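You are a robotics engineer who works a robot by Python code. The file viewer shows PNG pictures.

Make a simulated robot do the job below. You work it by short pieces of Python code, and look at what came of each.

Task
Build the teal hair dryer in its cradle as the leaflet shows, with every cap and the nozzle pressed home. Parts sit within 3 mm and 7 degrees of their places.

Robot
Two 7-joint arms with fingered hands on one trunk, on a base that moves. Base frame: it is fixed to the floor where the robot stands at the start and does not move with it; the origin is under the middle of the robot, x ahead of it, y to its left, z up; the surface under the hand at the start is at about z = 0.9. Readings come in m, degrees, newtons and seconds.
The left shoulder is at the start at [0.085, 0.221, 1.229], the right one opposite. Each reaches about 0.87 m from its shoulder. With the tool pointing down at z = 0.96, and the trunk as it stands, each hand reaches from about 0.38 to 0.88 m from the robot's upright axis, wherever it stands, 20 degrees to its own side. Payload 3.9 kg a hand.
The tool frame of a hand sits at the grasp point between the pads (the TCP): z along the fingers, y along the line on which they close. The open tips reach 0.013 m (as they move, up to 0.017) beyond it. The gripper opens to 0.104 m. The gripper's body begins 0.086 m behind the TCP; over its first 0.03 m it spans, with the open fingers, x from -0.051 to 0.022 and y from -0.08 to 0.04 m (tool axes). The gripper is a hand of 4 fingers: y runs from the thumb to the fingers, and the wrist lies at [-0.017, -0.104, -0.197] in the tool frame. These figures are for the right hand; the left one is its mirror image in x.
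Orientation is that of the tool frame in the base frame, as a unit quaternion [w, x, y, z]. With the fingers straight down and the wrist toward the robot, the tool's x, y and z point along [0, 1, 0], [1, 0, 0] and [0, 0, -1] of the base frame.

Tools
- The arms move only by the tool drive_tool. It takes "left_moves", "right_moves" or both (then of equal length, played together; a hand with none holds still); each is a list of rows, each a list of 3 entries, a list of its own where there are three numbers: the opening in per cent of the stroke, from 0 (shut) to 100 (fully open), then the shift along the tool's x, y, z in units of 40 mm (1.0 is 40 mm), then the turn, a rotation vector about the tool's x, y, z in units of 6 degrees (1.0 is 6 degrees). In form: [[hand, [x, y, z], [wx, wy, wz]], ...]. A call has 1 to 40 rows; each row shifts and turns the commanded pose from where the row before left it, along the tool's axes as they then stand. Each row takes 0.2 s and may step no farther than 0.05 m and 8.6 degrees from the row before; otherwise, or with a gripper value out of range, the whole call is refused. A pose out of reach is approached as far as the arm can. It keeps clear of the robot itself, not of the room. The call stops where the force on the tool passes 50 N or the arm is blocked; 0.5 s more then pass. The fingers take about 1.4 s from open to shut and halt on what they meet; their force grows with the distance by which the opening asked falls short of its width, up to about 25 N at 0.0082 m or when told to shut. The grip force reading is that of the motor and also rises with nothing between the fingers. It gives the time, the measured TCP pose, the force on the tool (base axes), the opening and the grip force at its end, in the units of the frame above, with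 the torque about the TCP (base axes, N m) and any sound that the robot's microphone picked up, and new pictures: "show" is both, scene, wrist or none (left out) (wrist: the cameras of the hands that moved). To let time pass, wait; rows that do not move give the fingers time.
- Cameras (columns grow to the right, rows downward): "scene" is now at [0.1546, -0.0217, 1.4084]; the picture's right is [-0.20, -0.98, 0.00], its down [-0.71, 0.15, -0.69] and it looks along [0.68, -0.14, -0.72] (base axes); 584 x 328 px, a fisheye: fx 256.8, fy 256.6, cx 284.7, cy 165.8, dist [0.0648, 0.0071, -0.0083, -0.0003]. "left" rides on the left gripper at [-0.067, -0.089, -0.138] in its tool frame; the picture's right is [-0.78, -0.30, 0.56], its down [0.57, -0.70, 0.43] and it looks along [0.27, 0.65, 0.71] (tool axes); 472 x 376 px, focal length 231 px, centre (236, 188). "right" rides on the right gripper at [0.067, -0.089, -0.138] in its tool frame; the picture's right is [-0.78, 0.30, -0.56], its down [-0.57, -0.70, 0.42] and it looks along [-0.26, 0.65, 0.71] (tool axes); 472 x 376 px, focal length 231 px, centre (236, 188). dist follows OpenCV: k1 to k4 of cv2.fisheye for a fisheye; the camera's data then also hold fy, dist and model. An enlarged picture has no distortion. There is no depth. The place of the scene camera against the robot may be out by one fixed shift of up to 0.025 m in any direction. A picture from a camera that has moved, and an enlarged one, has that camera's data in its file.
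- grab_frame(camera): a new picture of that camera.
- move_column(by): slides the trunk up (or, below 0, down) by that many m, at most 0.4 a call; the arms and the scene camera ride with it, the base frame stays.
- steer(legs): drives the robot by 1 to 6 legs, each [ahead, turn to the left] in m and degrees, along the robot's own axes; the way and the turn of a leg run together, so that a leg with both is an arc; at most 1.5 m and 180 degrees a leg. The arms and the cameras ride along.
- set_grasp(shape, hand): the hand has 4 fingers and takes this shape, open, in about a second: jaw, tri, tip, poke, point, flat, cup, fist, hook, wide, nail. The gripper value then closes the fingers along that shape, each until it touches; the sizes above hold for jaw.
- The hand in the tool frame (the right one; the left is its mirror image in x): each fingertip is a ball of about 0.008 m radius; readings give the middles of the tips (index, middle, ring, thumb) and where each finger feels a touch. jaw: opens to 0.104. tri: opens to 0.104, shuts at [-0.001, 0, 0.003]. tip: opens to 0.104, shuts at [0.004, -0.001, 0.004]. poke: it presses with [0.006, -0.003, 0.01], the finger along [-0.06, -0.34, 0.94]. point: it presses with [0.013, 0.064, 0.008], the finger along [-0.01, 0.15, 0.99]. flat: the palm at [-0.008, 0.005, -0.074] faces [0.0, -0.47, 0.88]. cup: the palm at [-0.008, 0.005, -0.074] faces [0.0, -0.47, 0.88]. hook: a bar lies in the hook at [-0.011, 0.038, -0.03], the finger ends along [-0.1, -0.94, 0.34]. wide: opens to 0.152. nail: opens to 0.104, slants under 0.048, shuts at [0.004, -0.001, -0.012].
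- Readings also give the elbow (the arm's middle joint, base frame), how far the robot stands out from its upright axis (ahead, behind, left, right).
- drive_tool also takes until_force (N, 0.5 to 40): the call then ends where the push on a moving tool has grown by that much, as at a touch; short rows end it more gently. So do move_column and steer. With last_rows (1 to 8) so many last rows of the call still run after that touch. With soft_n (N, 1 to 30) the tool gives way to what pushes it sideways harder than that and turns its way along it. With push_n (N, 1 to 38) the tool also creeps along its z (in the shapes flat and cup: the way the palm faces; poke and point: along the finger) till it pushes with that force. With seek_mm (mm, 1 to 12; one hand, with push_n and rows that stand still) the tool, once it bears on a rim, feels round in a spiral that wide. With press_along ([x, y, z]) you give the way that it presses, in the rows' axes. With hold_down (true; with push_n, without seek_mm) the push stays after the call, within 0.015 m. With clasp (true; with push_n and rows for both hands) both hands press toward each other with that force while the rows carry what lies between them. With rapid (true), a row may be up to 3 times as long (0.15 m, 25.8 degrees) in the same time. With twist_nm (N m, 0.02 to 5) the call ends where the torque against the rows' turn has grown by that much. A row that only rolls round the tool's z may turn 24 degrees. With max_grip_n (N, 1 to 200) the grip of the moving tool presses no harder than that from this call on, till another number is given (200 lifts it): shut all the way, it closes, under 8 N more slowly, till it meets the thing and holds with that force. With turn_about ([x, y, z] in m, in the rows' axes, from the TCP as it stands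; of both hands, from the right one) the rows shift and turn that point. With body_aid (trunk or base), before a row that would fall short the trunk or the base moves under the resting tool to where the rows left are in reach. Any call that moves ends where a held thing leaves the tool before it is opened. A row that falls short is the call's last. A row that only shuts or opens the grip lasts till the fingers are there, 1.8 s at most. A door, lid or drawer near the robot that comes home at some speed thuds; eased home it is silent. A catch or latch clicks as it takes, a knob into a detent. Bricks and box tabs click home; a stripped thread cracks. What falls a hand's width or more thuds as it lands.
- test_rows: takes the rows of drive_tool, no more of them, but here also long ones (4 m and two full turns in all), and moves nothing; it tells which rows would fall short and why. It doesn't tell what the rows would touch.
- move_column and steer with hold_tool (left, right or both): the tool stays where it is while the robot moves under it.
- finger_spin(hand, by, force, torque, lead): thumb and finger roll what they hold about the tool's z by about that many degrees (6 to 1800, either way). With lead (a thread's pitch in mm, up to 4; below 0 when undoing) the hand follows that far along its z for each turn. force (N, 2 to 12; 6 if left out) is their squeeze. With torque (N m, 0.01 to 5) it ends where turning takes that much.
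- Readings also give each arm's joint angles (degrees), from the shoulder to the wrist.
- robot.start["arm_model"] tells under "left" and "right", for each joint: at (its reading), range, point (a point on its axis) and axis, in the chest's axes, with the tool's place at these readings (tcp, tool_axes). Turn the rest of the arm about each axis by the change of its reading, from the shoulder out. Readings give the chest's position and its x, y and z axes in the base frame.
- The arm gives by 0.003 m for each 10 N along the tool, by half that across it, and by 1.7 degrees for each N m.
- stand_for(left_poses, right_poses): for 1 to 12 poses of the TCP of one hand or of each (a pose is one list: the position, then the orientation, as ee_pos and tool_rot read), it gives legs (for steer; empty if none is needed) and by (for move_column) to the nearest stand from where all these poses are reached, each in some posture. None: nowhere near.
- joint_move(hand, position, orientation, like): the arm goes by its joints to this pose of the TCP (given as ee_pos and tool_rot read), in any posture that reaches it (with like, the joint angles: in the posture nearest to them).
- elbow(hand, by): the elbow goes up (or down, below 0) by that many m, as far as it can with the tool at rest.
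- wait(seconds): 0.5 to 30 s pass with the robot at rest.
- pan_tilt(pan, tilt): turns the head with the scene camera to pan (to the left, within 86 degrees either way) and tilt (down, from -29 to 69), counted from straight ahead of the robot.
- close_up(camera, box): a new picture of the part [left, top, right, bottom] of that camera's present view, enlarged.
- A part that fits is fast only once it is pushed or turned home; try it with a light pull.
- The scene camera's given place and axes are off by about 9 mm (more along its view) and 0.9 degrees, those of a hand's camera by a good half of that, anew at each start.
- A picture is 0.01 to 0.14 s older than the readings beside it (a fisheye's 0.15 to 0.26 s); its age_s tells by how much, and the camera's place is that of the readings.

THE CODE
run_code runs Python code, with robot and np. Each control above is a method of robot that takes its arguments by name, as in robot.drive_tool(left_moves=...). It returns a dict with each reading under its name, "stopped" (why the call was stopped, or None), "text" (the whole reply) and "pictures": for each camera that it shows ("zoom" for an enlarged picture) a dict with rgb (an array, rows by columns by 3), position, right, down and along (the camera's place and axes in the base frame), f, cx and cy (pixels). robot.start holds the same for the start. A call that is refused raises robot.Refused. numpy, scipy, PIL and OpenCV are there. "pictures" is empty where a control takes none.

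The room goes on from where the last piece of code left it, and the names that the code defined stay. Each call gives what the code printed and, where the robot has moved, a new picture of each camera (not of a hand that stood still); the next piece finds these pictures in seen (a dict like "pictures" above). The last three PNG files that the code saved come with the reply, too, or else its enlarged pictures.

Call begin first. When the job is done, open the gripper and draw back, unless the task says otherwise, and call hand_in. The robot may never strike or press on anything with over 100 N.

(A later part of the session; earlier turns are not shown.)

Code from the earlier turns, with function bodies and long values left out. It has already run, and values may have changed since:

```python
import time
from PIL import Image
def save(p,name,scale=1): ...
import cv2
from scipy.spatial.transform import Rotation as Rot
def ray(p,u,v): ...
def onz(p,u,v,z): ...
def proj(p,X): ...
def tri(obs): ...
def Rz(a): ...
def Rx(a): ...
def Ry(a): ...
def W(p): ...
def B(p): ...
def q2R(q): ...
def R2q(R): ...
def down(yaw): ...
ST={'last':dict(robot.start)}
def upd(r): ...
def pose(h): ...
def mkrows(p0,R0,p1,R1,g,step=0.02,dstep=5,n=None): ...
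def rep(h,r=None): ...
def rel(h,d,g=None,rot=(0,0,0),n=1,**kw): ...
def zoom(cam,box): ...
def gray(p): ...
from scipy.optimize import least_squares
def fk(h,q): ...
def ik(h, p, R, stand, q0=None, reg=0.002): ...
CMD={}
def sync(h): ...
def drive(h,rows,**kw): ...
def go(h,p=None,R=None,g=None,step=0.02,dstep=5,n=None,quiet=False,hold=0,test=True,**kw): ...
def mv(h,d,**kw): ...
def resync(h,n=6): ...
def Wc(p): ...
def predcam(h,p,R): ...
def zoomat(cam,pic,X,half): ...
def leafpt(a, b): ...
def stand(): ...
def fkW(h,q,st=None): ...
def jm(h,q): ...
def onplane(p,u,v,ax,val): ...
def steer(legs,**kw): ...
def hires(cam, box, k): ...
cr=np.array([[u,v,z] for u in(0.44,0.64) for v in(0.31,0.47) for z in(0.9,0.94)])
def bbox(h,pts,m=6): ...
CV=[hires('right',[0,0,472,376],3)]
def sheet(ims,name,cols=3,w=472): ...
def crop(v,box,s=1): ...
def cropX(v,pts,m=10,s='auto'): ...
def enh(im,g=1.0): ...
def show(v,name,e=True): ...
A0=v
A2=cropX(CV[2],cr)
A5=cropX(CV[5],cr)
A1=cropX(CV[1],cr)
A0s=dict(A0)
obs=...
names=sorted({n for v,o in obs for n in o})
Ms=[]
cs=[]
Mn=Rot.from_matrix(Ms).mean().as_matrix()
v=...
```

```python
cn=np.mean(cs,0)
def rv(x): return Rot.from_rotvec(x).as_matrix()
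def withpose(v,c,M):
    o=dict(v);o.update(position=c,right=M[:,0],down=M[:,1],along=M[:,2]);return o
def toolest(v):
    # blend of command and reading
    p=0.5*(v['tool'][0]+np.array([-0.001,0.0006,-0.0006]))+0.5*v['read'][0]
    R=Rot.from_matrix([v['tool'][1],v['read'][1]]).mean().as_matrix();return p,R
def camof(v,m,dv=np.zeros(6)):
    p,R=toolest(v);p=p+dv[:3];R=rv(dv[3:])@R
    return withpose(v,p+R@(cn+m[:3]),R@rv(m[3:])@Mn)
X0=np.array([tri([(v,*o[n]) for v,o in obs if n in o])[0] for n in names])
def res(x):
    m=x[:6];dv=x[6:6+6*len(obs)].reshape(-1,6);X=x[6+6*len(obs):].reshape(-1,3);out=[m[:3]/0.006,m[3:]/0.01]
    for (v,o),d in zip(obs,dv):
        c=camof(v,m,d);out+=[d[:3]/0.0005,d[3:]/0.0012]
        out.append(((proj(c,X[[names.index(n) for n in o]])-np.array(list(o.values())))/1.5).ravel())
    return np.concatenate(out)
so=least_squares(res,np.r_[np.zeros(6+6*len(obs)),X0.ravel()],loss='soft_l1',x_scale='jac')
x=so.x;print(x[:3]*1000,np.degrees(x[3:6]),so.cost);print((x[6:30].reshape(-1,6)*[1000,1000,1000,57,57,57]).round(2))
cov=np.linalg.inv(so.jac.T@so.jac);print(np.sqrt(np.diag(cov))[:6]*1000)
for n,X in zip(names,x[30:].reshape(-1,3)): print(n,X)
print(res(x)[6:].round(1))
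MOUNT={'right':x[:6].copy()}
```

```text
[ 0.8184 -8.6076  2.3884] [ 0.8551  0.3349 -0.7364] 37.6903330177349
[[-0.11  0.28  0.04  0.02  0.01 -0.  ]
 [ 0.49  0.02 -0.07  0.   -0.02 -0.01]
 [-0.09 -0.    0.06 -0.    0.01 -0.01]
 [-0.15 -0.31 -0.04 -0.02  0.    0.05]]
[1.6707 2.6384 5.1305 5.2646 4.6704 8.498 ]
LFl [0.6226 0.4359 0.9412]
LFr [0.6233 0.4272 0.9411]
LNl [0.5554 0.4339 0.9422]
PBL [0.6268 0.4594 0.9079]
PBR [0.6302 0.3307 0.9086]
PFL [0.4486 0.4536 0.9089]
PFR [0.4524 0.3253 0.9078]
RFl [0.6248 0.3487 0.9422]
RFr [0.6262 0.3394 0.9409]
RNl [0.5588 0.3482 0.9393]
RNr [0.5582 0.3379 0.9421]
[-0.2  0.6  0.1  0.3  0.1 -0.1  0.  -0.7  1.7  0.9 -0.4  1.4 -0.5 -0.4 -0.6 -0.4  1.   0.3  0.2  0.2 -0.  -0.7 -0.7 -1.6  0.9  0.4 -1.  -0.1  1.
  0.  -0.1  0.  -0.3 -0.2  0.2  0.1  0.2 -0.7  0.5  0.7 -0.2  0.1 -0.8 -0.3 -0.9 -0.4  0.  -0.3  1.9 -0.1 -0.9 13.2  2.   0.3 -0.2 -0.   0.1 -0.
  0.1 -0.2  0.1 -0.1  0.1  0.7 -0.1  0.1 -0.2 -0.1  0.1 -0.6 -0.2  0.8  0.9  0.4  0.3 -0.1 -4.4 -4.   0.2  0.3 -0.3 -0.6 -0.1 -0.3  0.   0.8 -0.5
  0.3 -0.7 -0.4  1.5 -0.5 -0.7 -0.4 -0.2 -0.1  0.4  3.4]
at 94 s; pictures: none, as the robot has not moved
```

```python
from scipy.spatial import ConvexHull
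from scipy.ndimage import map_coordinates, gaussian_filter
def box(a0,a1,b0,b1,z0,z1): return np.array([[a,b,z] for a in(a0,a1) for b in(b0,b1) for z in(z0,z1)],float)
def hull_info(V):
    H=ConvexHull(V);eq=H.equations;E={}
    for i,s in enumerate(H.simplices):
        for a,b in((0,1),(1,2),(0,2)): E.setdefault(tuple(sorted((s[a],s[b]))),[]).append(i)
    ed=[(a,b,eq[f[0],:3],eq[f[1],:3]) for (a,b),f in E.items() if eq[f[0],:3]@eq[f[1],:3]<0.99995]
    return ed,np.unique(eq.round(7),axis=0)
def occluded(X,o,eq,eps=0.0004):
    d=o-X;L=np.linalg.norm(d,axis=1,keepdims=True);d=d/L
    num=-(X@eq[:,:3].T+eq[:,3]+eps);den=d@eq[:,:3].T
    with np.errstate(divide='ignore',invalid='ignore'): t=num/den
    t0=np.where(den<0,t,-1e9).max(1);t1=np.where(den>0,t,1e9).min(1)
    return (t1>np.maximum(t0,0))
def samples(prims,v,ds=0.003,occ=(),mask=True,sharp=0.9):
    # prims: list of vertex arrays; returns (global vertex i, j, t)
    o=np.array(v['position']);inf=[hull_info(V) for V in prims];off=np.cumsum([0]+[len(V) for V in prims]);S=[]
    for k,(V,(ed,eq)) in enumerate(zip(prims,inf)):
        for a,b,n1,n2 in ed:
            w=o-0.5*(V[a]+V[b]);w/=np.linalg.norm(w);f1,f2=n1@w,n2@w
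            if max(f1,f2)<=0: continue
            if n1@n2>sharp and min(f1,f2)>0: continue
            L=np.linalg.norm(V[a]-V[b]);n=max(1,int(L/ds))
            if L<0.0008: continue
            for t in (np.arange(n)+0.5)/n: S.append((a+off[k],b+off[k],t,k))
    S=np.array(S);A=np.concatenate(prims);i,j,t=S[:,0].astype(int),S[:,1].astype(int),S[:,2:3]
    X=A[i]*(1-t)+A[j]*t;ok=np.ones(len(X),bool)
    for k,(ed,eq) in enumerate(inf): ok&=~(occluded(X,o,eq,0.0003)&(S[:,3]!=k))
    for V in occ: ok&=~occluded(X,o,hull_info(V)[1],0.0003)
    uv=proj(v,X);H,Wd=v['rgb'].shape[:2]
    ok&=(uv[:,0]>4)&(uv[:,0]<Wd-4)&(uv[:,1]>4)&(uv[:,1]<H-4)&((X-o)@v['along']>0.02)
    if mask and v.get('mask') is not None:
        u0=((uv-[v['cx'],v['cy']])/v['f']*231.2+[236,188]).round().astype(int).clip(0,[471,375]);ok&=~v['mask'][u0[:,1],u0[:,0]]
    return i[ok],j[ok],t[ok],S[ok,3].astype(int)
def measure(v,uv,tn,rng,thr=2.0):
    if 'lab' not in v or v['lab'].shape[:2]!=v['rgb'].shape[:2]: v['lab']=gaussian_filter(cv2.cvtColor(v['rgb'],cv2.COLOR_RGB2LAB).astype(np.float32),(0.7,0.7,0))
    nr=np.stack([-tn[:,1],tn[:,0]],1);s=np.arange(-rng-1,rng+1.01,0.5);tt=np.arange(-3,4,1.5)
    Pp=uv[:,None,None]+s[None,:,None,None]*nr[:,None,None]+tt[None,None,:,None]*tn[:,None,None]
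    I=np.stack([map_coordinates(v['lab'][...,c],[Pp[...,1]-0.5,Pp[...,0]-0.5],order=1,mode='nearest').mean(2) for c in range(3)],-1)
    G=np.linalg.norm((I[:,2:]-I[:,:-2])*[1,1.5,1.5],axis=2);s=s[1:-1]
    pk=(G[:,1:-1]>=G[:,:-2])&(G[:,1:-1]>=G[:,2:]);sc=np.where(pk,np.sqrt(G[:,1:-1])*np.exp(-0.5*(s[1:-1]/rng)**2),0)
    k=sc.argmax(1)+1;ar=np.arange(len(k));a,b,c=G[ar,k-1],G[ar,k],G[ar,k+1]
    d=s[k]+0.25*(a-c)/np.minimum(a-2*b+c,-1e-6)
    ok=(b>thr)&(sc.max(1)>0)
    return uv+d[:,None]*nr,nr,ok
def efit(views,model,x0,prior,camf=None,rngs=(10,6,4,3,2),occ=(),ds=0.003,use=None,verbose=True,thr=2.0,sig=1.0):
    # model(x,i)->prims ; camf(x,i)->view ; prior(x)->residuals
    x=np.array(x0,float);camf=camf or (lambda x,i:views[i])
    for rng in rngs:
        D=[]
        for k,v in enumerate(views):
            c=camf(x,k);pr=model(x,k);i,j,t,pk=samples(pr,c,ds,occ);A=np.concatenate(pr)
            if use is not None:
                m=use(A[i]*(1-t)+A[j]*t,A[j]-A[i],pk,k);i,j,t=i[m],j[m],t[m]
            if len(i)==0: D.append(None);continue
            X=A[i]*(1-t)+A[j]*t;uv=proj(c,X);tn=proj(c,X+1e-3*(A[j]-A[i]))-uv;tn/=np.linalg.norm(tn,axis=1,keepdims=True)+1e-12
            m,nr,ok=measure(v,uv,tn,rng,thr);D.append((i[ok],j[ok],t[ok],m[ok],nr[ok]) if ok.any() else None)
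        def parts(x):
            out=[]
            for k,d in enumerate(D):
                if d is None: out.append(np.zeros(0));continue
                i,j,t,m,nr=d;A=np.concatenate(model(x,k));out.append(((proj(camf(x,k),A[i]*(1-t)+A[j]*t)-m)*nr).sum(1))
            return out
        sc=max(rng/4,0.7)
        def f(x):
            e=np.concatenate(parts(x));e=np.sign(e)*sc*np.sqrt(np.log1p((e/sc)**2))
            return np.r_[e/(sig*sc*2),prior(x)]
        so=least_squares(f,x,x_scale='jac',max_nfev=15);x=so.x
    if verbose: print('n',[len(e) for e in parts(x)],'med',[round(float(np.median(abs(e))),2) if len(e) else None for e in parts(x)])
    return x,np.sqrt(np.diag(np.linalg.pinv(so.jac.T@so.jac)))
def overlay(v,prims,occ=(),col=(255,0,255),ds=0.0015,e=False,im=None,mask=False):
    if im is None: im=(enh(v['rgb']) if e else v['rgb']).copy()
    i,j,t,_=samples(prims,v,ds,occ,mask=mask);A=np.concatenate(prims)
    if len(i):
        for p in proj(v,A[i]*(1-t)+A[j]*t): cv2.circle(im,(int((p[0]-0.5)*8),int((p[1]-0.5)*8)),7,col,-1,cv2.LINE_AA,3)
    return im
def place(V,p,R): return V@R.T+p
HM=np.zeros((376,472),np.uint8);cv2.fillPoly(HM,[np.array([(238,168),(270,138),(315,118),(380,135),(472,175),(472,376),(415,376),(345,250),(250,310),(212,328),(195,305),(215,265),(250,222),(266,196)])],1);HM=HM>0
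for v in CV: v['mask']=HM
CP=dict(u=0.5905,v=0.37,yaw=0.031,pa0=-0.140,pa1=0.038,pb0=-0.040,pb1=0.088,pz=0.908,bL=0.0605,bR=-0.027,t=0.009,hl=0.0335,zt=0.9415,hi=0.012,zf=0.919,ha0=-0.122,ha1=-0.064,hw=0.027,hz=0.935,wz=0.944,wi=0.02)
def cradle(c):
    Pm=[box(c['pa0'],c['pa1'],c['pb0'],c['pb1'],0.9,c['pz'])]
    for b in(c['bL'],c['bR']):
        b0,b1=b-c['t']/2,b+c['t']/2
        Pm.append(box(-c['hi']+0.0005,c['hi']-0.0005,b0,b1,c['pz'],c['zf']))
        for s in(-1,1): Pm.append(np.array([[s*a,bb,z] for bb in(b0,b1) for a,z in((c['hi'],c['pz']),(c['hl'],c['pz']),(c['hl'],c['zt']),(c['hi'],c['zf']))]))
    Pm.append(box(c['ha0'],c['ha1'],-c['hw'],c['hw'],c['pz'],c['hz']))
    for s in(-1,1): Pm.append(np.array([[a,s*b,z] for a in(c['ha0'],c['ha1']) for b,z in((c['wi'],c['hz']),(c['hw'],c['hz']),(c['hw'],c['wz']),(c['wi']+0.003,c['wz']),(c['wi'],c['wz']-0.003))]))
    R=Rz(np.degrees(c['yaw']));return [place(V,[c['u'],c['v'],0],R) for V in Pm]
m=MOUNT['right']
sheet([overlay(camof(A,m),cradle(CP),e=True) for A in(A0s|{'rgb':cv2.resize(A0['rgb'],None,fx=1.5,fy=1.5)},A5)],'a.png',2,750)
```

```text
at 94 s; pictures: a.png
```

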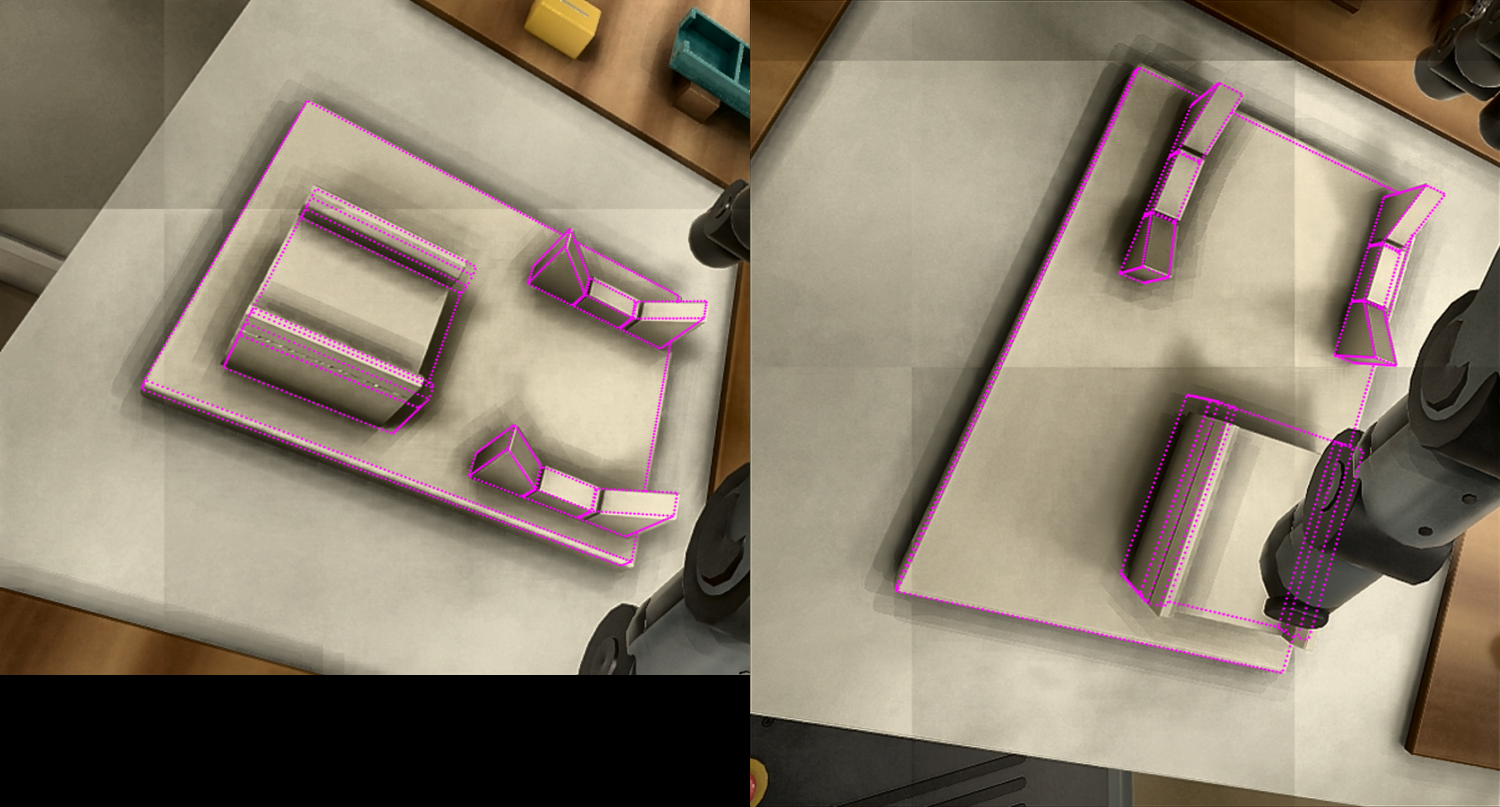

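```python
CP.update(ha0=-0.1245,ha1=-0.069)
Rc=Rz(np.degrees(CP['yaw']));oc=np.array([CP['u'],CP['v'],0])
for i,uv in [(0,(150,95)),(0,(177,49)),(0,(43,261)),(6,(125,150)),(6,(167,314))]:
    print((onz(camof(CV[i],m),uv[0]*3,uv[1]*3,0.904)-oc)@Rc)
```

```text
[-0.1563  0.1732  0.904 ]
[-0.1597  0.3343  0.904 ]
[-0.1575 -0.1062  0.904 ]
[0.0738 0.1764 0.904 ]
[ 0.0732 -0.1043  0.904 ]
at 94 s; pictures: none, as the robot has not moved
```

```python
CP.update(ma0=-0.1575,ma1=0.0735,mbL=0.175,mbLL=0.335,mbR=-0.105,mz=0.904,tz=0.9)
def cradle(c,mat=True):
    tz=c['tz']
    Pm=[box(c['pa0'],c['pa1'],c['pb0'],c['pb1'],tz,c['pz'])]
    for b in(c['bL'],c['bR']):
        b0,b1=b-c['t']/2,b+c['t']/2
        Pm.append(box(-c['hi']+0.0005,c['hi']-0.0005,b0,b1,c['pz'],c['zf']))
        for s in(-1,1): Pm.append(np.array([[s*a,bb,z] for bb in(b0,b1) for a,z in((c['hi'],c['pz']),(c['hl'],c['pz']),(c['hl'],c['zt']),(c['hi'],c['zf']))]))
    Pm.append(box(c['ha0'],c['ha1'],-c['hw'],c['hw'],c['pz'],c['hz']))
    for s in(-1,1): Pm.append(np.array([[a,s*b,z] for a in(c['ha0'],c['ha1']) for b,z in((c['wi'],c['hz']),(c['hw'],c['hz']),(c['hw'],c['wz']),(c['wi']+0.003,c['wz']),(c['wi'],c['wz']-0.003))]))
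    if mat: Pm+=[box(c['ma0'],c['ma1'],c['mbL'],c['mbLL'],tz,c['mz']),box(c['ma0'],c['ma1'],-0.3,c['mbR'],tz,c['mz']),box(c['ma1'],0.16,c['mbR'],c['mbL'],tz,c['mz'])]
    R=Rz(np.degrees(c['yaw']));return [place(V,[c['u'],c['v'],0],R) for V in Pm]
def use_cr(X,T,pk,k):
    L=(X-oc)@Rc
    bad=((pk==10)&((L[:,0]>0.07)|(L[:,1]>0.3)))|((pk==11)&((L[:,0]>0.07)|(L[:,1]<-0.29)))|((pk==12)&(L[:,0]>0.078))
    return ~bad
keys=list(CP);nk=len(keys);x0=np.r_[m,[CP[k] for k in keys],np.zeros(6*len(CV))]
sg=np.r_[[0.006]*3,[0.012]*3,[0.02 if k=='yaw' else 0.003 for k in keys],np.tile([0.0005]*3+[0.0012]*3,len(CV))]
mu=x0.copy();mu[:6]=0
t0=time.time()
x,sd=efit(CV,lambda x,i:cradle(dict(zip(keys,x[6:6+nk]))),x0,lambda x:(x-mu)/sg,lambda x,i:camof(CV[i],x[:6],x[6+nk+6*i:12+nk+6*i]),rngs=(8,5,3,2),use=use_cr,ds=0.004)
print(time.time()-t0)
print(x[:3]*1000,np.degrees(x[3:6]),sd[:6]*1000);print({k:round(float(a),4) for k,a in zip(keys,x[6:])});print((x[6+nk:].reshape(-1,6)*[1000,1000,1000,57,57,57]).round(2))
xc=x.copy();C1=dict(zip(keys,x[6:6+nk]))
sheet([overlay(cropX(camof(CV[i],x[:6],x[6+nk+6*i:12+nk+6*i]),cr),cradle(C1),e=True,ds=0.003) for i in(0,2)],'a.png',2,750)
```

```text
n [724, 705, 791, 357, 623, 748, 698] med [0.41, 0.44, 0.31, 0.43, 0.39, 0.29, 0.24]
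36.957688093185425
[ 1.876  -9.4775  1.0974] [ 0.7562  0.1464 -0.7983] [0.4644 0.5093 1.0071 0.7374 0.7411 2.2585]
{'u': 0.5913, 'v': 0.3696, 'yaw': 0.0306, 'pa0': -0.141, 'pa1': 0.039, 'pb0': -0.0411, 'pb1': 0.0898, 'pz': 0.9091, 'bL': 0.0612, 'bR': -0.0264, 't': 0.0095, 'hl': 0.0339, 'zt': 0.9429, 'hi': 0.0122, 'zf': 0.9225, 'ha0': -0.1244, 'ha1': -0.0698, 'hw': 0.0254, 'hz': 0.9386, 'wz': 0.9453, 'wi': 0.02, 'ma0': -0.1592, 'ma1': 0.0725, 'mbL': 0.1774, 'mbLL': 0.335, 'mbR': -0.1044, 'mz': 0.9028, 'tz': 0.9028}
[[ 0.05  0.12  0.09  0.18 -0.   -0.01]
 [-0.08 -0.33  0.18  0.04  0.03 -0.1 ]
 [ 0.54  0.34 -0.33 -0.16 -0.06  0.03]
 [ 0.08 -0.21 -0.61 -0.14 -0.07  0.13]
 [ 0.57 -0.06  0.49  0.05 -0.05 -0.04]
 [-0.2   0.14 -0.39  0.04  0.05 -0.01]
 [-0.98  0.03  0.22  0.07  0.05  0.05]]
at 94 s; pictures: a.png
```

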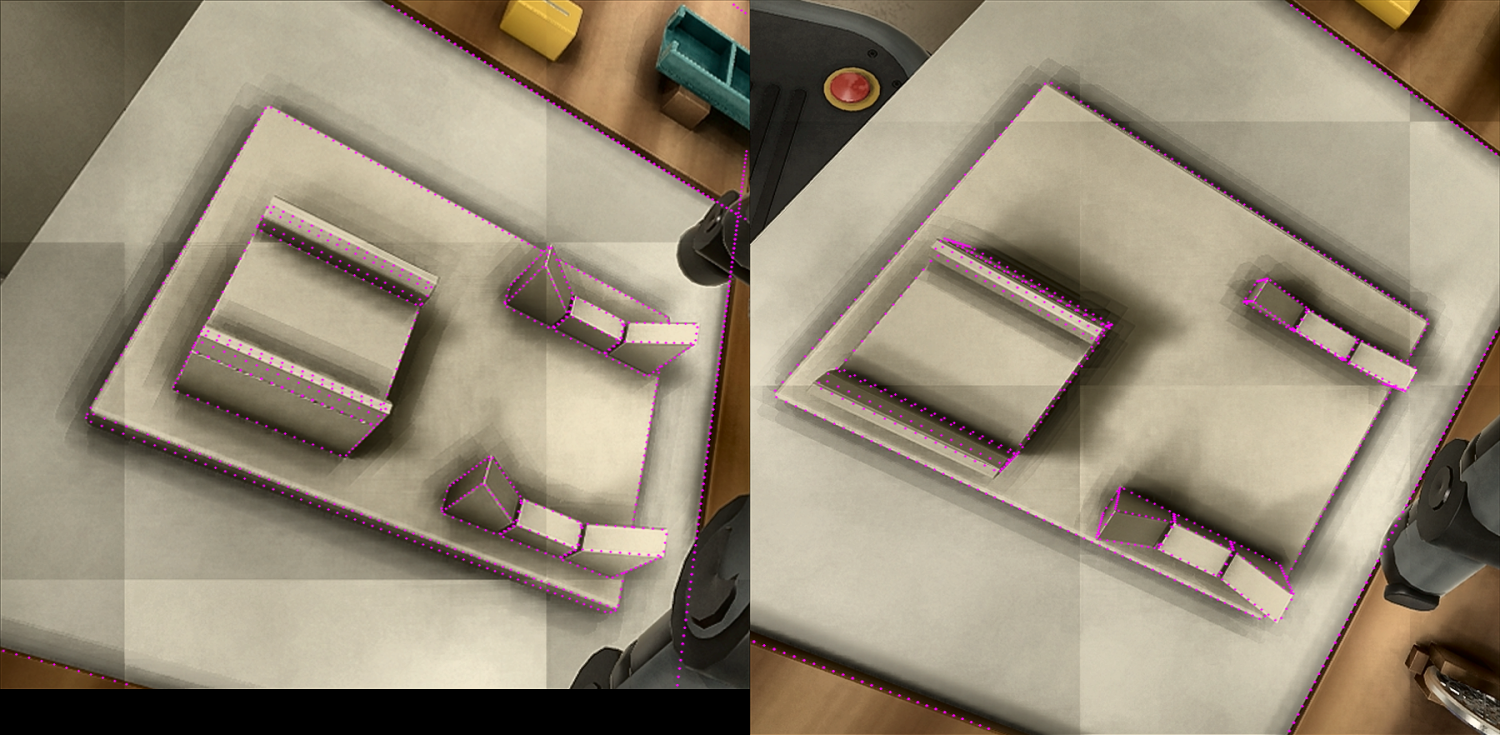

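```python
def use_cr2(X,T,pk,k,o=None):
    L=(X-oc)@Rc;ok=use_cr(X,T,pk,k)
    return ok
def samples(prims,v,ds=0.003,occ=(),mask=True,sharp=0.9):
    o=np.array(v['position']);inf=[hull_info(V) for V in prims];off=np.cumsum([0]+[len(V) for V in prims]);S=[]
    for k,(V,(ed,eq)) in enumerate(zip(prims,inf)):
        sh=-2 if k in SIL else sharp
        for a,b,n1,n2 in ed:
            w=o-0.5*(V[a]+V[b]);w/=np.linalg.norm(w);f1,f2=n1@w,n2@w
            if max(f1,f2)<=0: continue
            if n1@n2>sh and min(f1,f2)>0: continue
            L=np.linalg.norm(V[a]-V[b]);n=max(1,int(L/ds))
            if L<0.0008: continue
            for t in (np.arange(n)+0.5)/n: S.append((a+off[k],b+off[k],t,k))
    S=np.array(S);A=np.concatenate(prims);i,j,t=S[:,0].astype(int),S[:,1].astype(int),S[:,2:3]
    X=A[i]*(1-t)+A[j]*t;ok=np.ones(len(X),bool)
    for k,(ed,eq) in enumerate(inf): ok&=~(occluded(X,o,eq,0.0003)&(S[:,3]!=k))
    for V in occ: ok&=~occluded(X,o,hull_info(V)[1],0.0003)
    uv=proj(v,X);H,Wd=v['rgb'].shape[:2]
    ok&=(uv[:,0]>4)&(uv[:,0]<Wd-4)&(uv[:,1]>4)&(uv[:,1]<H-4)&((X-o)@v['along']>0.02)
    if mask and v.get('mask') is not None:
        u0=((uv-[v['cx'],v['cy']])/v['f']*231.2+[236,188]).round().astype(int).clip(0,[471,375]);ok&=~v['mask'][u0[:,1],u0[:,0]]
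    return i[ok],j[ok],t[ok],S[ok,3].astype(int)
SIL={0,10,11,12}
x0=xc.copy()
for k,a in dict(tz=0.901,mz=0.905,wi=0.0185).items(): x0[6+keys.index(k)]=a;mu[6+keys.index(k)]=a
x,sd=efit(CV,lambda x,i:cradle(dict(zip(keys,x[6:6+nk]))),x0,lambda x:(x-mu)/sg,lambda x,i:camof(CV[i],x[:6],x[6+nk+6*i:12+nk+6*i]),rngs=(5,3,2),use=use_cr,ds=0.004)
print(x[:3]*1000,np.degrees(x[3:6]),sd[:6]*1000);print({k:round(float(a),4) for k,a in zip(keys,x[6:])});print((x[6+nk:].reshape(-1,6)*[1000,1000,1000,57,57,57]).round(2))
xc=x.copy();C1=dict(zip(keys,x[6:6+nk]));MOUNT['right']=x[:6].copy()
CVc=[camof(CV[i],x[:6],x[6+nk+6*i:12+nk+6*i]) for i in range(len(CV))]
go('right',[0.62,0.2,1.2],down(90))
S1=Wc(robot.grab_frame(camera='scene')['pictures']['scene'])
z=zoomat('scene',S1,[0.56,0.42,0.92],85);print(z['f'],z['position']);ZS=z
Image.fromarray(overlay(crop(z,[0,0,584,584],1.6),cradle(C1),ds=0.003)).save('a.png')
```

```text
n [638, 605, 700, 296, 437, 568, 514] med [0.37, 0.41, 0.43, 0.24, 0.32, 0.4, 0.28]
[ 1.8464 -9.6103  1.1867] [ 0.7993  0.1703 -0.8414] [0.4894 0.5205 1.0121 0.8204 0.8279 2.3595]
{'u': 0.5912, 'v': 0.3693, 'yaw': 0.0307, 'pa0': -0.1412, 'pa1': 0.0389, 'pb0': -0.0412, 'pb1': 0.0897, 'pz': 0.9088, 'bL': 0.0614, 'bR': -0.0265, 't': 0.0095, 'hl': 0.034, 'zt': 0.9419, 'hi': 0.0123, 'zf': 0.9215, 'ha0': -0.1245, 'ha1': -0.0701, 'hw': 0.0258, 'hz': 0.9399, 'wz': 0.943, 'wi': 0.0185, 'ma0': -0.1586, 'ma1': 0.0734, 'mbL': 0.1786, 'mbLL': 0.335, 'mbR': -0.105, 'mz': 0.9072, 'tz': 0.9005}
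[[ 0.06  0.28 -0.13  0.08 -0.04 -0.03]
 [-0.33 -0.3   0.09 -0.01  0.02 -0.  ]
 [ 0.45  0.28 -0.01 -0.05 -0.04  0.06]
 [ 0.25 -0.2  -0.48 -0.1  -0.09  0.03]
 [ 0.52 -0.09 -0.01  0.07 -0.07  0.02]
 [-0.16  0.35 -0.1  -0.01  0.06 -0.1 ]
 [-0.81 -0.3   0.38  0.07  0.1   0.07]]
right p [0.6202 0.1994 1.2007] y [-0.002  1.     0.003] z [ 0.003  0.003 -1.   ] F [ 0.4 -0.5  0.8] w 0.1035 gf 0.0 elb [ 0.377 -0.129  1.328] 
821.2 [0.1972 0.3201 1.4015]
at 97 s; pictures: scene, right, a.png
```

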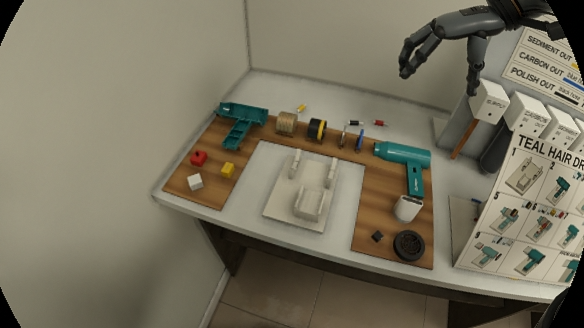

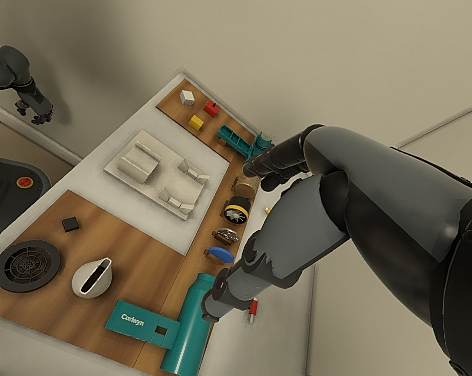

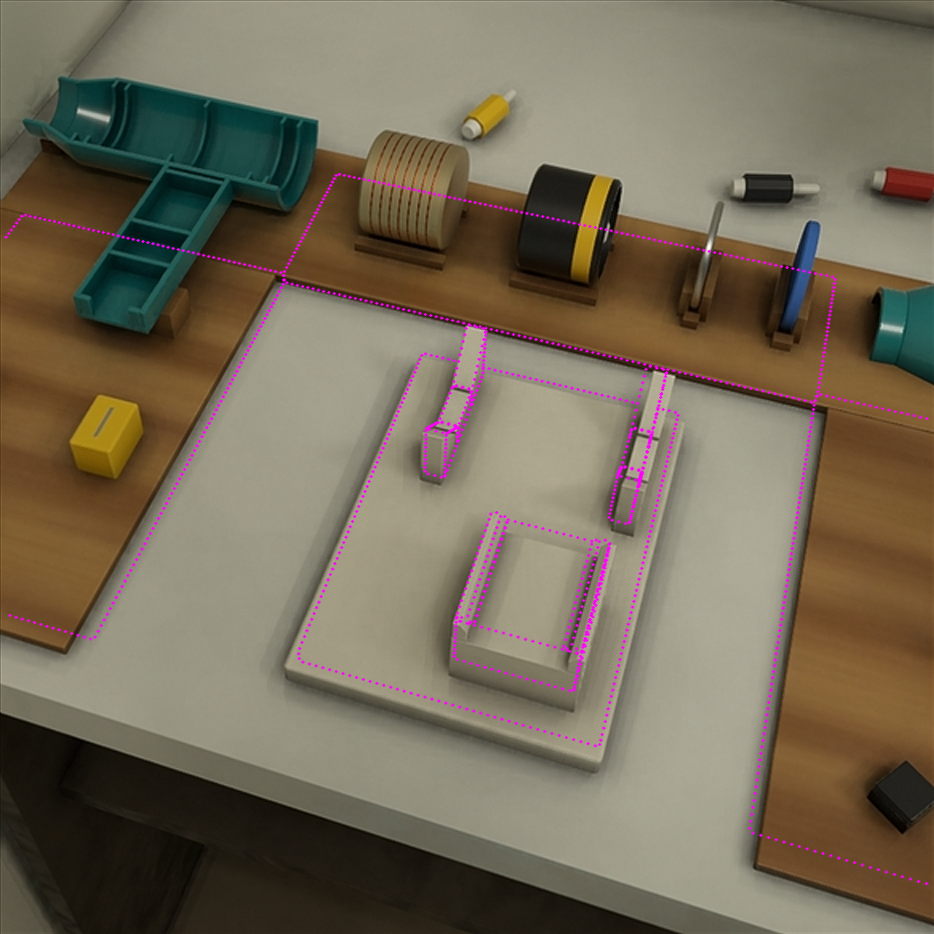

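```python
def CL(p,c=None):
    c=c or C1; return place(np.array(p,float),[c['u'],c['v'],0],Rz(np.degrees(c['yaw'])))
c=C1
P3=CL([[c['pa0'],c['pb1'],c['pz']],[c['pa0'],c['pb0'],c['pz']],[c['pa1'],c['pb0'],c['pz']],[c['hl'],c['bL']+c['t']/2,c['zt']],[c['hl'],c['bR']-c['t']/2,c['zt']],[c['ma1'],c['mbL'],0.905],[c['ma1'],c['mbR'],0.905],[c['ma0'],c['mbL'],0.905],[c['ma0'],c['mbR'],0.905]])
P2=np.array([(286,668),(599,760),(684,418),(467,324),(675,373),(277,276),(827,410),(65,648),(756,864)])/1.6
def Mof(v): return np.array([v['right'],v['down'],v['along']]).T
def adj(v,d): return withpose(v,v['position']+d[:3],rv(d[3:6])@Mof(v))
so=least_squares(lambda d:(proj(adj(ZS,d),P3)-P2).ravel(),np.zeros(6));print(so.x,so.fun.round(1))
SV=[ZS]+[zoomat('scene',S1,X,48) for X in([0.56,0.39,0.92],[0.5,0.56,0.9],[0.52,0.26,0.9])]
# joint fit: scene pose + cradle heights together with the hand views
allv=CV+SV;n0=len(xc)
x0=np.r_[xc,so.x];mu2=np.r_[mu,so.x];sg2=np.r_[sg,[0.02]*6]
for k,a in dict(hz=0.936,wz=0.9445,mz=0.905,wi=0.0195).items(): x0[6+keys.index(k)]=a
camf=lambda x,i:camof(CV[i],x[:6],x[6+nk+6*i:12+nk+6*i]) if i<len(CV) else adj(allv[i],x[n0:])
x,sd=efit(allv,lambda x,i:cradle(dict(zip(keys,x[6:6+nk]))),x0,lambda x:(x-mu2)/sg2,camf,rngs=(5,3,2),use=use_cr,ds=0.004)
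print(x[:3]*1000,np.degrees(x[3:6]),sd[:6]*1000);print({k:round(float(a),4) for k,a in zip(keys,x[6:])});print(x[n0:],sd[n0:])
C1=dict(zip(keys,x[6:6+nk]));MOUNT['right']=x[:6].copy();SCORR=x[n0:].copy();CVc=[camf(x,i) for i in range(len(CV))]
SIL=set()
Image.fromarray(overlay(crop(adj(SV[1],SCORR),[0,0,584,584],1.6),cradle(C1),ds=0.003,e=True)).save('a.png')
```

```text
[ 0.0188  0.0024 -0.0193 -0.0062 -0.0027  0.0111] [-2.  -0.6  0.6  1.9  0.6  2.  -1.2  1.6 -0.9  2.3 -0.6 -1.5  1.4 -2.4  1.  -1.1  0.8 -2.2]
n [634, 615, 660, 285, 447, 580, 532, 761, 593, 139, 361] med [0.31, 0.28, 0.25, 0.32, 0.18, 0.14, 0.3, 0.36, 0.27, 0.26, 0.26]
[ 2.1815 -9.2386  0.3074] [ 0.8796  0.099  -0.7979] [0.4709 0.5093 1.0038 0.7273 0.7401 2.293 ]
{'u': 0.5913, 'v': 0.3691, 'yaw': 0.0307, 'pa0': -0.1413, 'pa1': 0.0392, 'pb0': -0.041, 'pb1': 0.0901, 'pz': 0.9089, 'bL': 0.0614, 'bR': -0.0263, 't': 0.0097, 'hl': 0.034, 'zt': 0.9425, 'hi': 0.0123, 'zf': 0.9223, 'ha0': -0.1246, 'ha1': -0.07, 'hw': 0.0257, 'hz': 0.9387, 'wz': 0.9444, 'wi': 0.0198, 'ma0': -0.1583, 'ma1': 0.0745, 'mbL': 0.1801, 'mbLL': 0.335, 'mbR': -0.105, 'mz': 0.9079, 'tz': 0.8991}
[ 0.0139  0.0029 -0.0216 -0.006  -0.0117  0.0105] [0.0011 0.001  0.0014 0.0007 0.0008 0.0023]
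at 97 s; pictures: a.png
```

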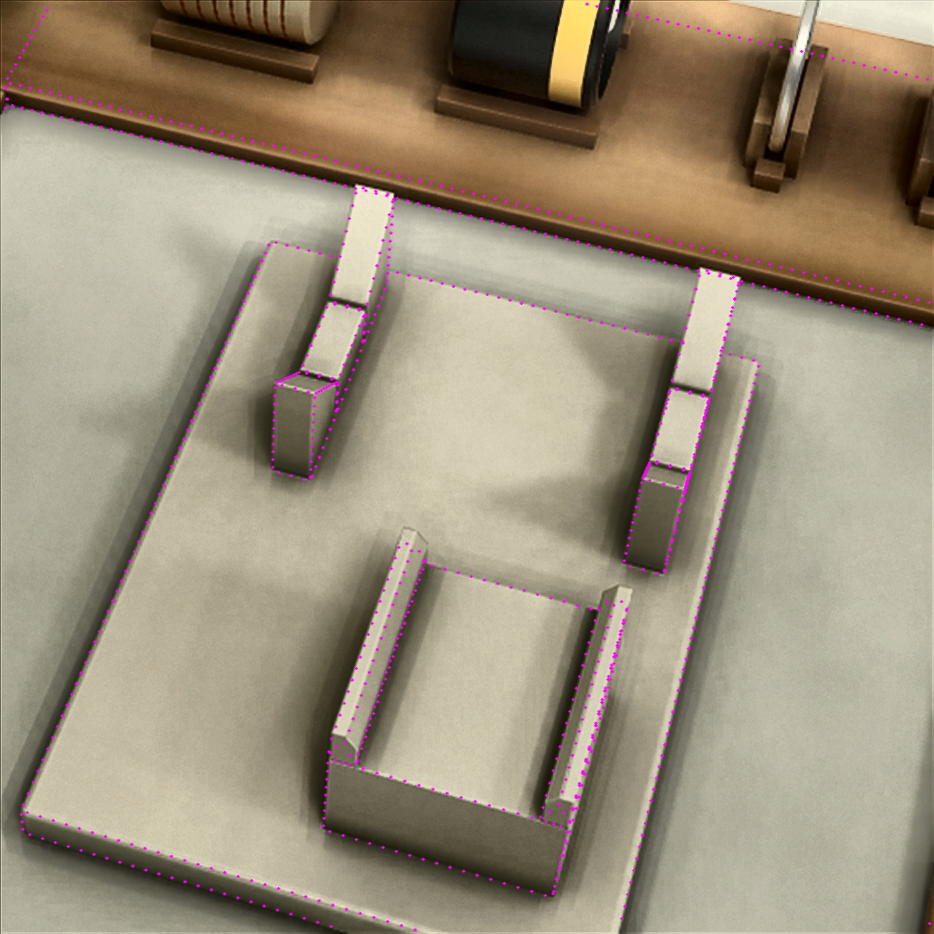

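```python
C1['wz']=0.9485
def hires(cam,box,k):
    l,t,r_,b=box;l=max(l,0);t=max(t,0);r_=min(r_,472);b=min(b,376)
    l,t,r_,b=int(l),int(t),int(np.ceil(r_)),int(np.ceil(b))
    tw,th=int(472/k),int(376/k)
    xs=np.linspace(l,max(l,r_-tw),max(1,int(np.ceil((r_-l-6)/(tw-6))))).round().astype(int)
    ys=np.linspace(t,max(t,b-th),max(1,int(np.ceil((b-t-6)/(th-6))))).round().astype(int)
    Wd,H=int((r_-l)*k),int((b-t)*k);out=np.zeros((H,Wd,3),np.float32);have=np.zeros((H,Wd),bool)
    f=231.2*k;cx=(236-l)*k;cy=(188-t)*k
    for y in ys:
        for x in xs:
            x=min(x,472-tw);y=min(y,376-th)
            z=zoom(cam,[x,y,x+tw,y+th]);s=f/z['f']
            M=np.array([[s,0,cx-s*z['cx']+0.5*(s-1)],[0,s,cy-s*z['cy']+0.5*(s-1)]])
            im=cv2.warpAffine(z['rgb'],M,(Wd,H),flags=cv2.INTER_CUBIC,borderMode=cv2.BORDER_REPLICATE).astype(np.float32)
            m=cv2.warpAffine(np.ones(z['rgb'].shape[:2],np.uint8),M,(Wd,H),flags=cv2.INTER_NEAREST)>0
            ov=m&have
            if ov.sum()>100: im*=out[ov].mean(0)/np.maximum(im[ov].mean(0),1)
            out[m]=im[m];have|=m
    out*=min(1.0,250/np.percentile(out,99.5))
    v=Wc(z);v.update(rgb=out.clip(0,255).astype(np.uint8),f=f,cx=cx,cy=cy,cam=cam,tool=(CMD[cam][0].copy(),CMD[cam][1].copy()),read=pose(cam),q=ST['last'][cam+'_joint angles']);return v
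def nowcam(h='right',p=None,R=None):
    p=CMD[h][0] if p is None else np.array(p,float);R=CMD[h][1] if R is None else R;m=MOUNT[h]
    return withpose(dict(f=231.2,cx=236,cy=188),p+R@(cn+m[:3]),R@rv(m[3:])@Mn)
def look(pts,k=4,m=6,mask=HM):
    uv=proj(nowcam(),pts);v=hires('right',[uv[:,0].min()-m,uv[:,1].min()-m,uv[:,0].max()+m,uv[:,1].max()+m],k);v['mask']=mask
    return camof(v,MOUNT['right'])
LB=box(0.59,0.76,0.54,0.72,0.905,0.945)
LV=[]
go('right',[0.6,0.45,1.15],down(60))
go('right',[0.70,0.57,1.06],Ry(-5)@down(45));LV.append(look(LB,4));show(LV[-1],'a.png')
go('right',[0.71,0.60,1.07],Ry(12)@Rx(-10)@down(20));LV.append(look(LB,4));show(LV[-1],'b.png')
```

```text
right p [0.6017 0.4513 1.1489] y [ 0.498  0.867 -0.002] z [ 0.002 -0.004 -1.   ] F [ 0.3  0.9 -0.4] w 0.1035 gf 0.0 elb [0.501 0.011 1.28 ] 
right p [0.6994 0.5689 1.0607] y [0.705 0.706 0.066] z [ 0.09   0.003 -0.996] F [-0.1  0.1  0.4] w 0.1035 gf 0.1 elb [0.519 0.149 1.233] 
right p [0.7095 0.5994 1.0703] y [ 0.906  0.341 -0.251] z [-0.204 -0.168 -0.964] F [ 0.3 -0.4  0. ] w 0.1035 gf 0.1 elb [0.444 0.308 1.254]
at 104 s; pictures: scene, right, a.png, b.png
```

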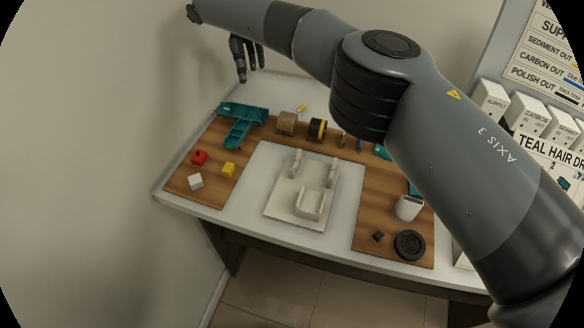

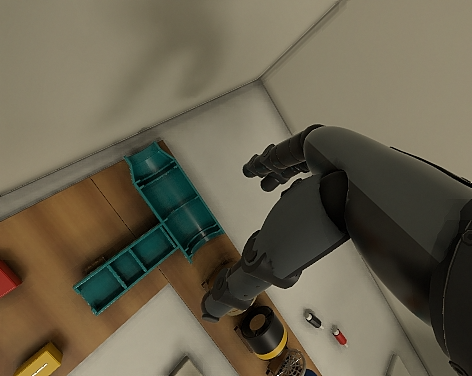

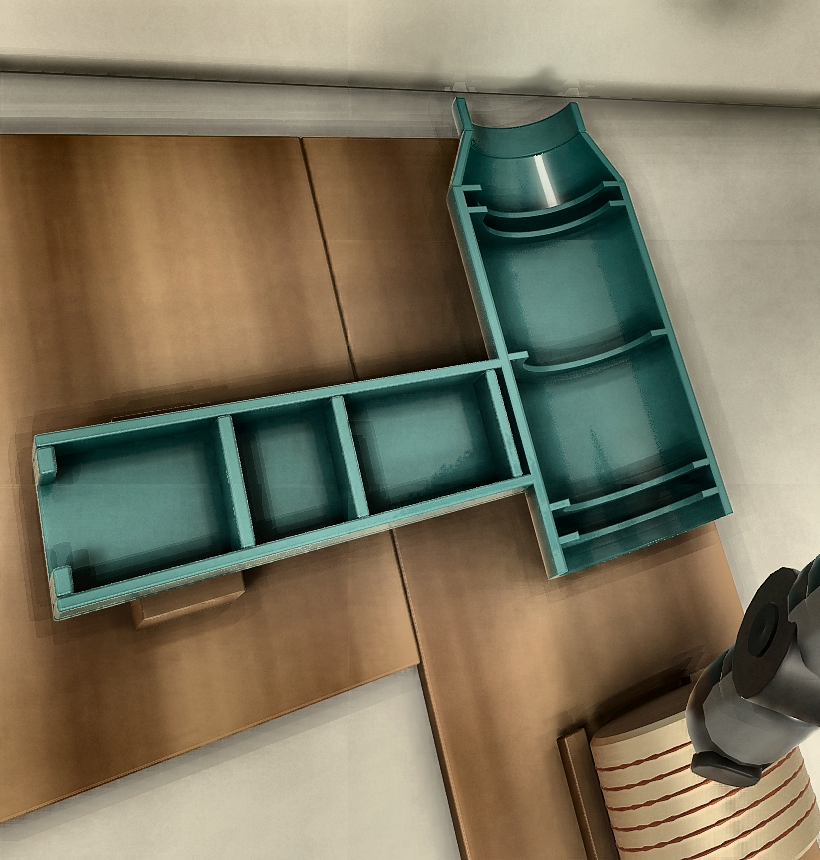

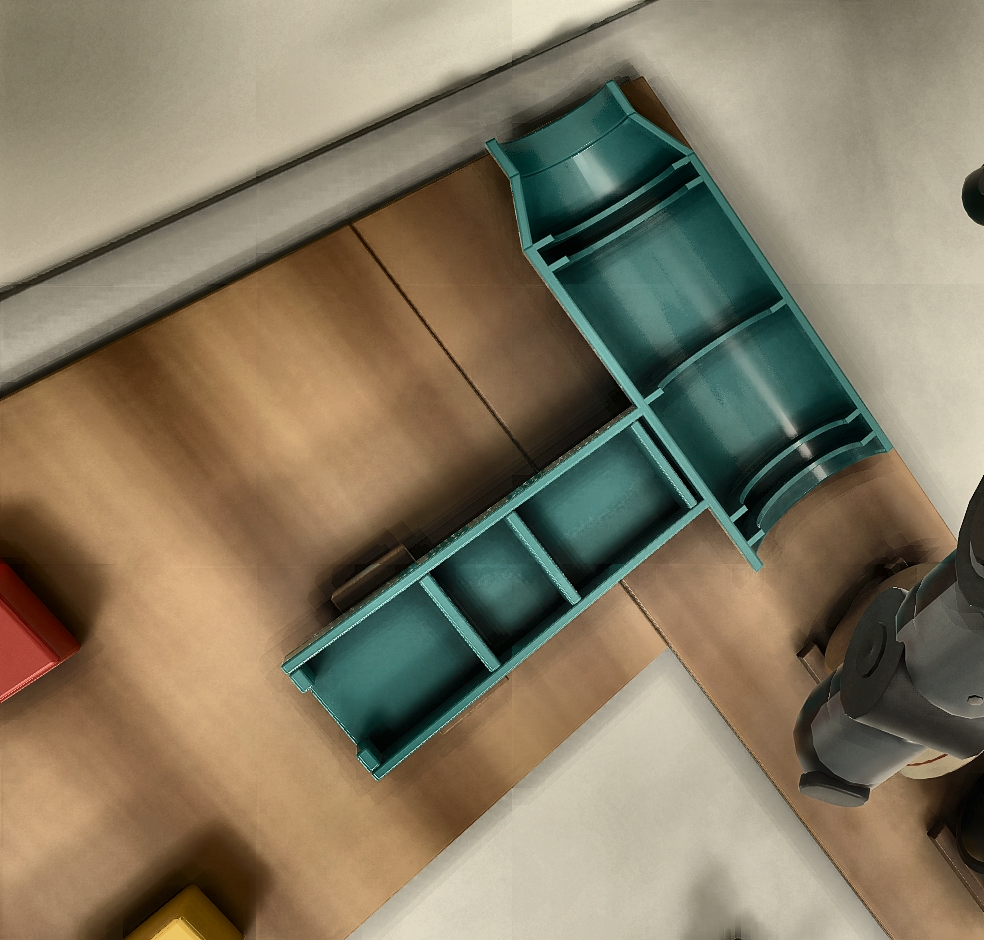

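```python
pts=dict(noseN=((454,98),(485,142)),noseF=((576,102),(617,81)),coneN=((448,187),(521,249)),coneF=((624,178),(693,152)),rearN=((560,575),(756,570)),rearF=((733,512),(891,446)),hL=((34,435),(281,667)),hR=((57,614),(378,777)),jL=((497,358),(635,403)))
T={}
for n,(a,b) in pts.items():
    T[n],e=tri([(LV[0],*a),(LV[1],*b)]);print(n,T[n],round(e[0]*1000,2))
for v,uv in [(LV[0],(0,70)),(LV[0],(820,106)),(LV[1],(0,293)),(LV[1],(650,3))]: print('wall',onz(v,*uv,0.9))
print(LV[1]['position'])
ax=(T['noseN']+T['noseF']-T['rearN']-T['rearF'])/2;print(np.linalg.norm(ax),np.degrees(np.arctan2(-ax[0],ax[1])))
```

```text
noseN [0.6941 0.7145 0.9332] 0.4
noseF [0.7371 0.7143 0.9358] 0.99
coneN [0.6859 0.6828 0.9317] 0.34
coneF [0.7461 0.6836 0.9368] 0.32
rearN [0.6902 0.5612 0.9328] 0.18
rearF [0.7514 0.5635 0.9335] 0.24
hL [0.5838 0.6218 0.9343] 0.34
hR [0.585  0.5843 0.9304] 0.31
jL [0.6884 0.6261 0.931 ] 0.15
wall [0.5854 0.7357 0.9   ]
wall [0.9001 0.7461 0.9   ]
wall [0.5813 0.7374 0.9   ]
wall [0.7796 0.7418 0.9   ]
[0.6235 0.654  1.2219]
0.15216936038155643 1.9507796457812059
at 104 s; pictures: none, as the robot has not moved
```

```python
def ortho(v,o,ex,ey,xr,yr,res=0.0002,grid=0.01,e=True):
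    # picture of the plane through o: columns along ex, rows along -ey
    xs=np.arange(xr[0],xr[1],res)+res/2;ys=np.arange(yr[1],yr[0],-res)-res/2
    X=np.array(o)+xs[None,:,None]*np.array(ex)+ys[:,None,None]*np.array(ey)
    uv=proj(v,X.reshape(-1,3)).reshape(len(ys),len(xs),2).astype(np.float32)-0.5
    im=cv2.remap(enh(v['rgb'],0.6) if e else v['rgb'],uv[...,0],uv[...,1],cv2.INTER_CUBIC)
    if grid:
        for g in np.arange(np.ceil(xr[0]/grid),xr[1]/grid):
            c=int(round((g*grid-xr[0])/res));im[:8,c:c+1]=255;cv2.putText(im,'%d'%round(g*grid*1000),(c-10,20),0,0.38,(255,255,0),1)
            for h in np.arange(np.ceil(yr[0]/grid),yr[1]/grid):
                r_=int(round((yr[1]-h*grid)/res));im[max(r_-1,0):r_+1,max(c-1,0):c+1]=(255,255,0)
        for g in np.arange(np.ceil(yr[0]/grid),yr[1]/grid):
            c=int(round((yr[1]-g*grid)/res));im[c:c+1,:8]=255;cv2.putText(im,'%d'%round(g*grid*1000),(10,c+4),0,0.38,(255,255,0),1)
    return im
_hull=hull_info
def hull_info(V):
    if len(V)==2: return None,None
    return _hull(V)
def samples(prims,v,ds=0.003,occ=(),mask=True,sharp=0.9):
    o=np.array(v['position']);inf=[hull_info(V) for V in prims];off=np.cumsum([0]+[len(V) for V in prims]);S=[]
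    for k,(V,(ed,eq)) in enumerate(zip(prims,inf)):
        sh=-2 if k in SIL else sharp
        for a,b,n1,n2 in (ed if ed is not None else [(0,1,None,None)]):
            if n1 is not None:
                w=o-0.5*(V[a]+V[b]);w/=np.linalg.norm(w);f1,f2=n1@w,n2@w
                if max(f1,f2)<=0: continue
                if n1@n2>sh and min(f1,f2)>0: continue
            L=np.linalg.norm(V[a]-V[b]);n=max(1,int(L/ds))
            if L<0.0008: continue
            for t in (np.arange(n)+0.5)/n: S.append((a+off[k],b+off[k],t,k))
    S=np.array(S);A=np.concatenate(prims);i,j,t=S[:,0].astype(int),S[:,1].astype(int),S[:,2:3]
    X=A[i]*(1-t)+A[j]*t;ok=np.ones(len(X),bool)
    for k,(ed,eq) in enumerate(inf):
        if eq is not None: ok&=~(occluded(X,o,eq,0.0003)&(S[:,3]!=k))
    for V in occ: ok&=~occluded(X,o,hull_info(V)[1],0.0003)
    uv=proj(v,X);H,Wd=v['rgb'].shape[:2]
    ok&=(uv[:,0]>4)&(uv[:,0]<Wd-4)&(uv[:,1]>4)&(uv[:,1]<H-4)&((X-o)@v['along']>0.02)
    if mask and v.get('mask') is not None:
        u0=((uv-[v['cx'],v['cy']])/v['f']*231.2+[236,188]).round().astype(int).clip(0,[471,375]);ok&=~v['mask'][u0[:,1],u0[:,0]]
    return i[ok],j[ok],t[ok],S[ok,3].astype(int)
Rs=Rz(1.9);os_=np.array([0.719,0.6075,0.933])
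im=ortho(LV[1],os_,-Rs[:,1],Rs[:,0],(-0.115,0.055),(-0.145,0.04),0.00017);Image.fromarray(im).save('a.png')
```

```text
at 104 s; pictures: a.png
```

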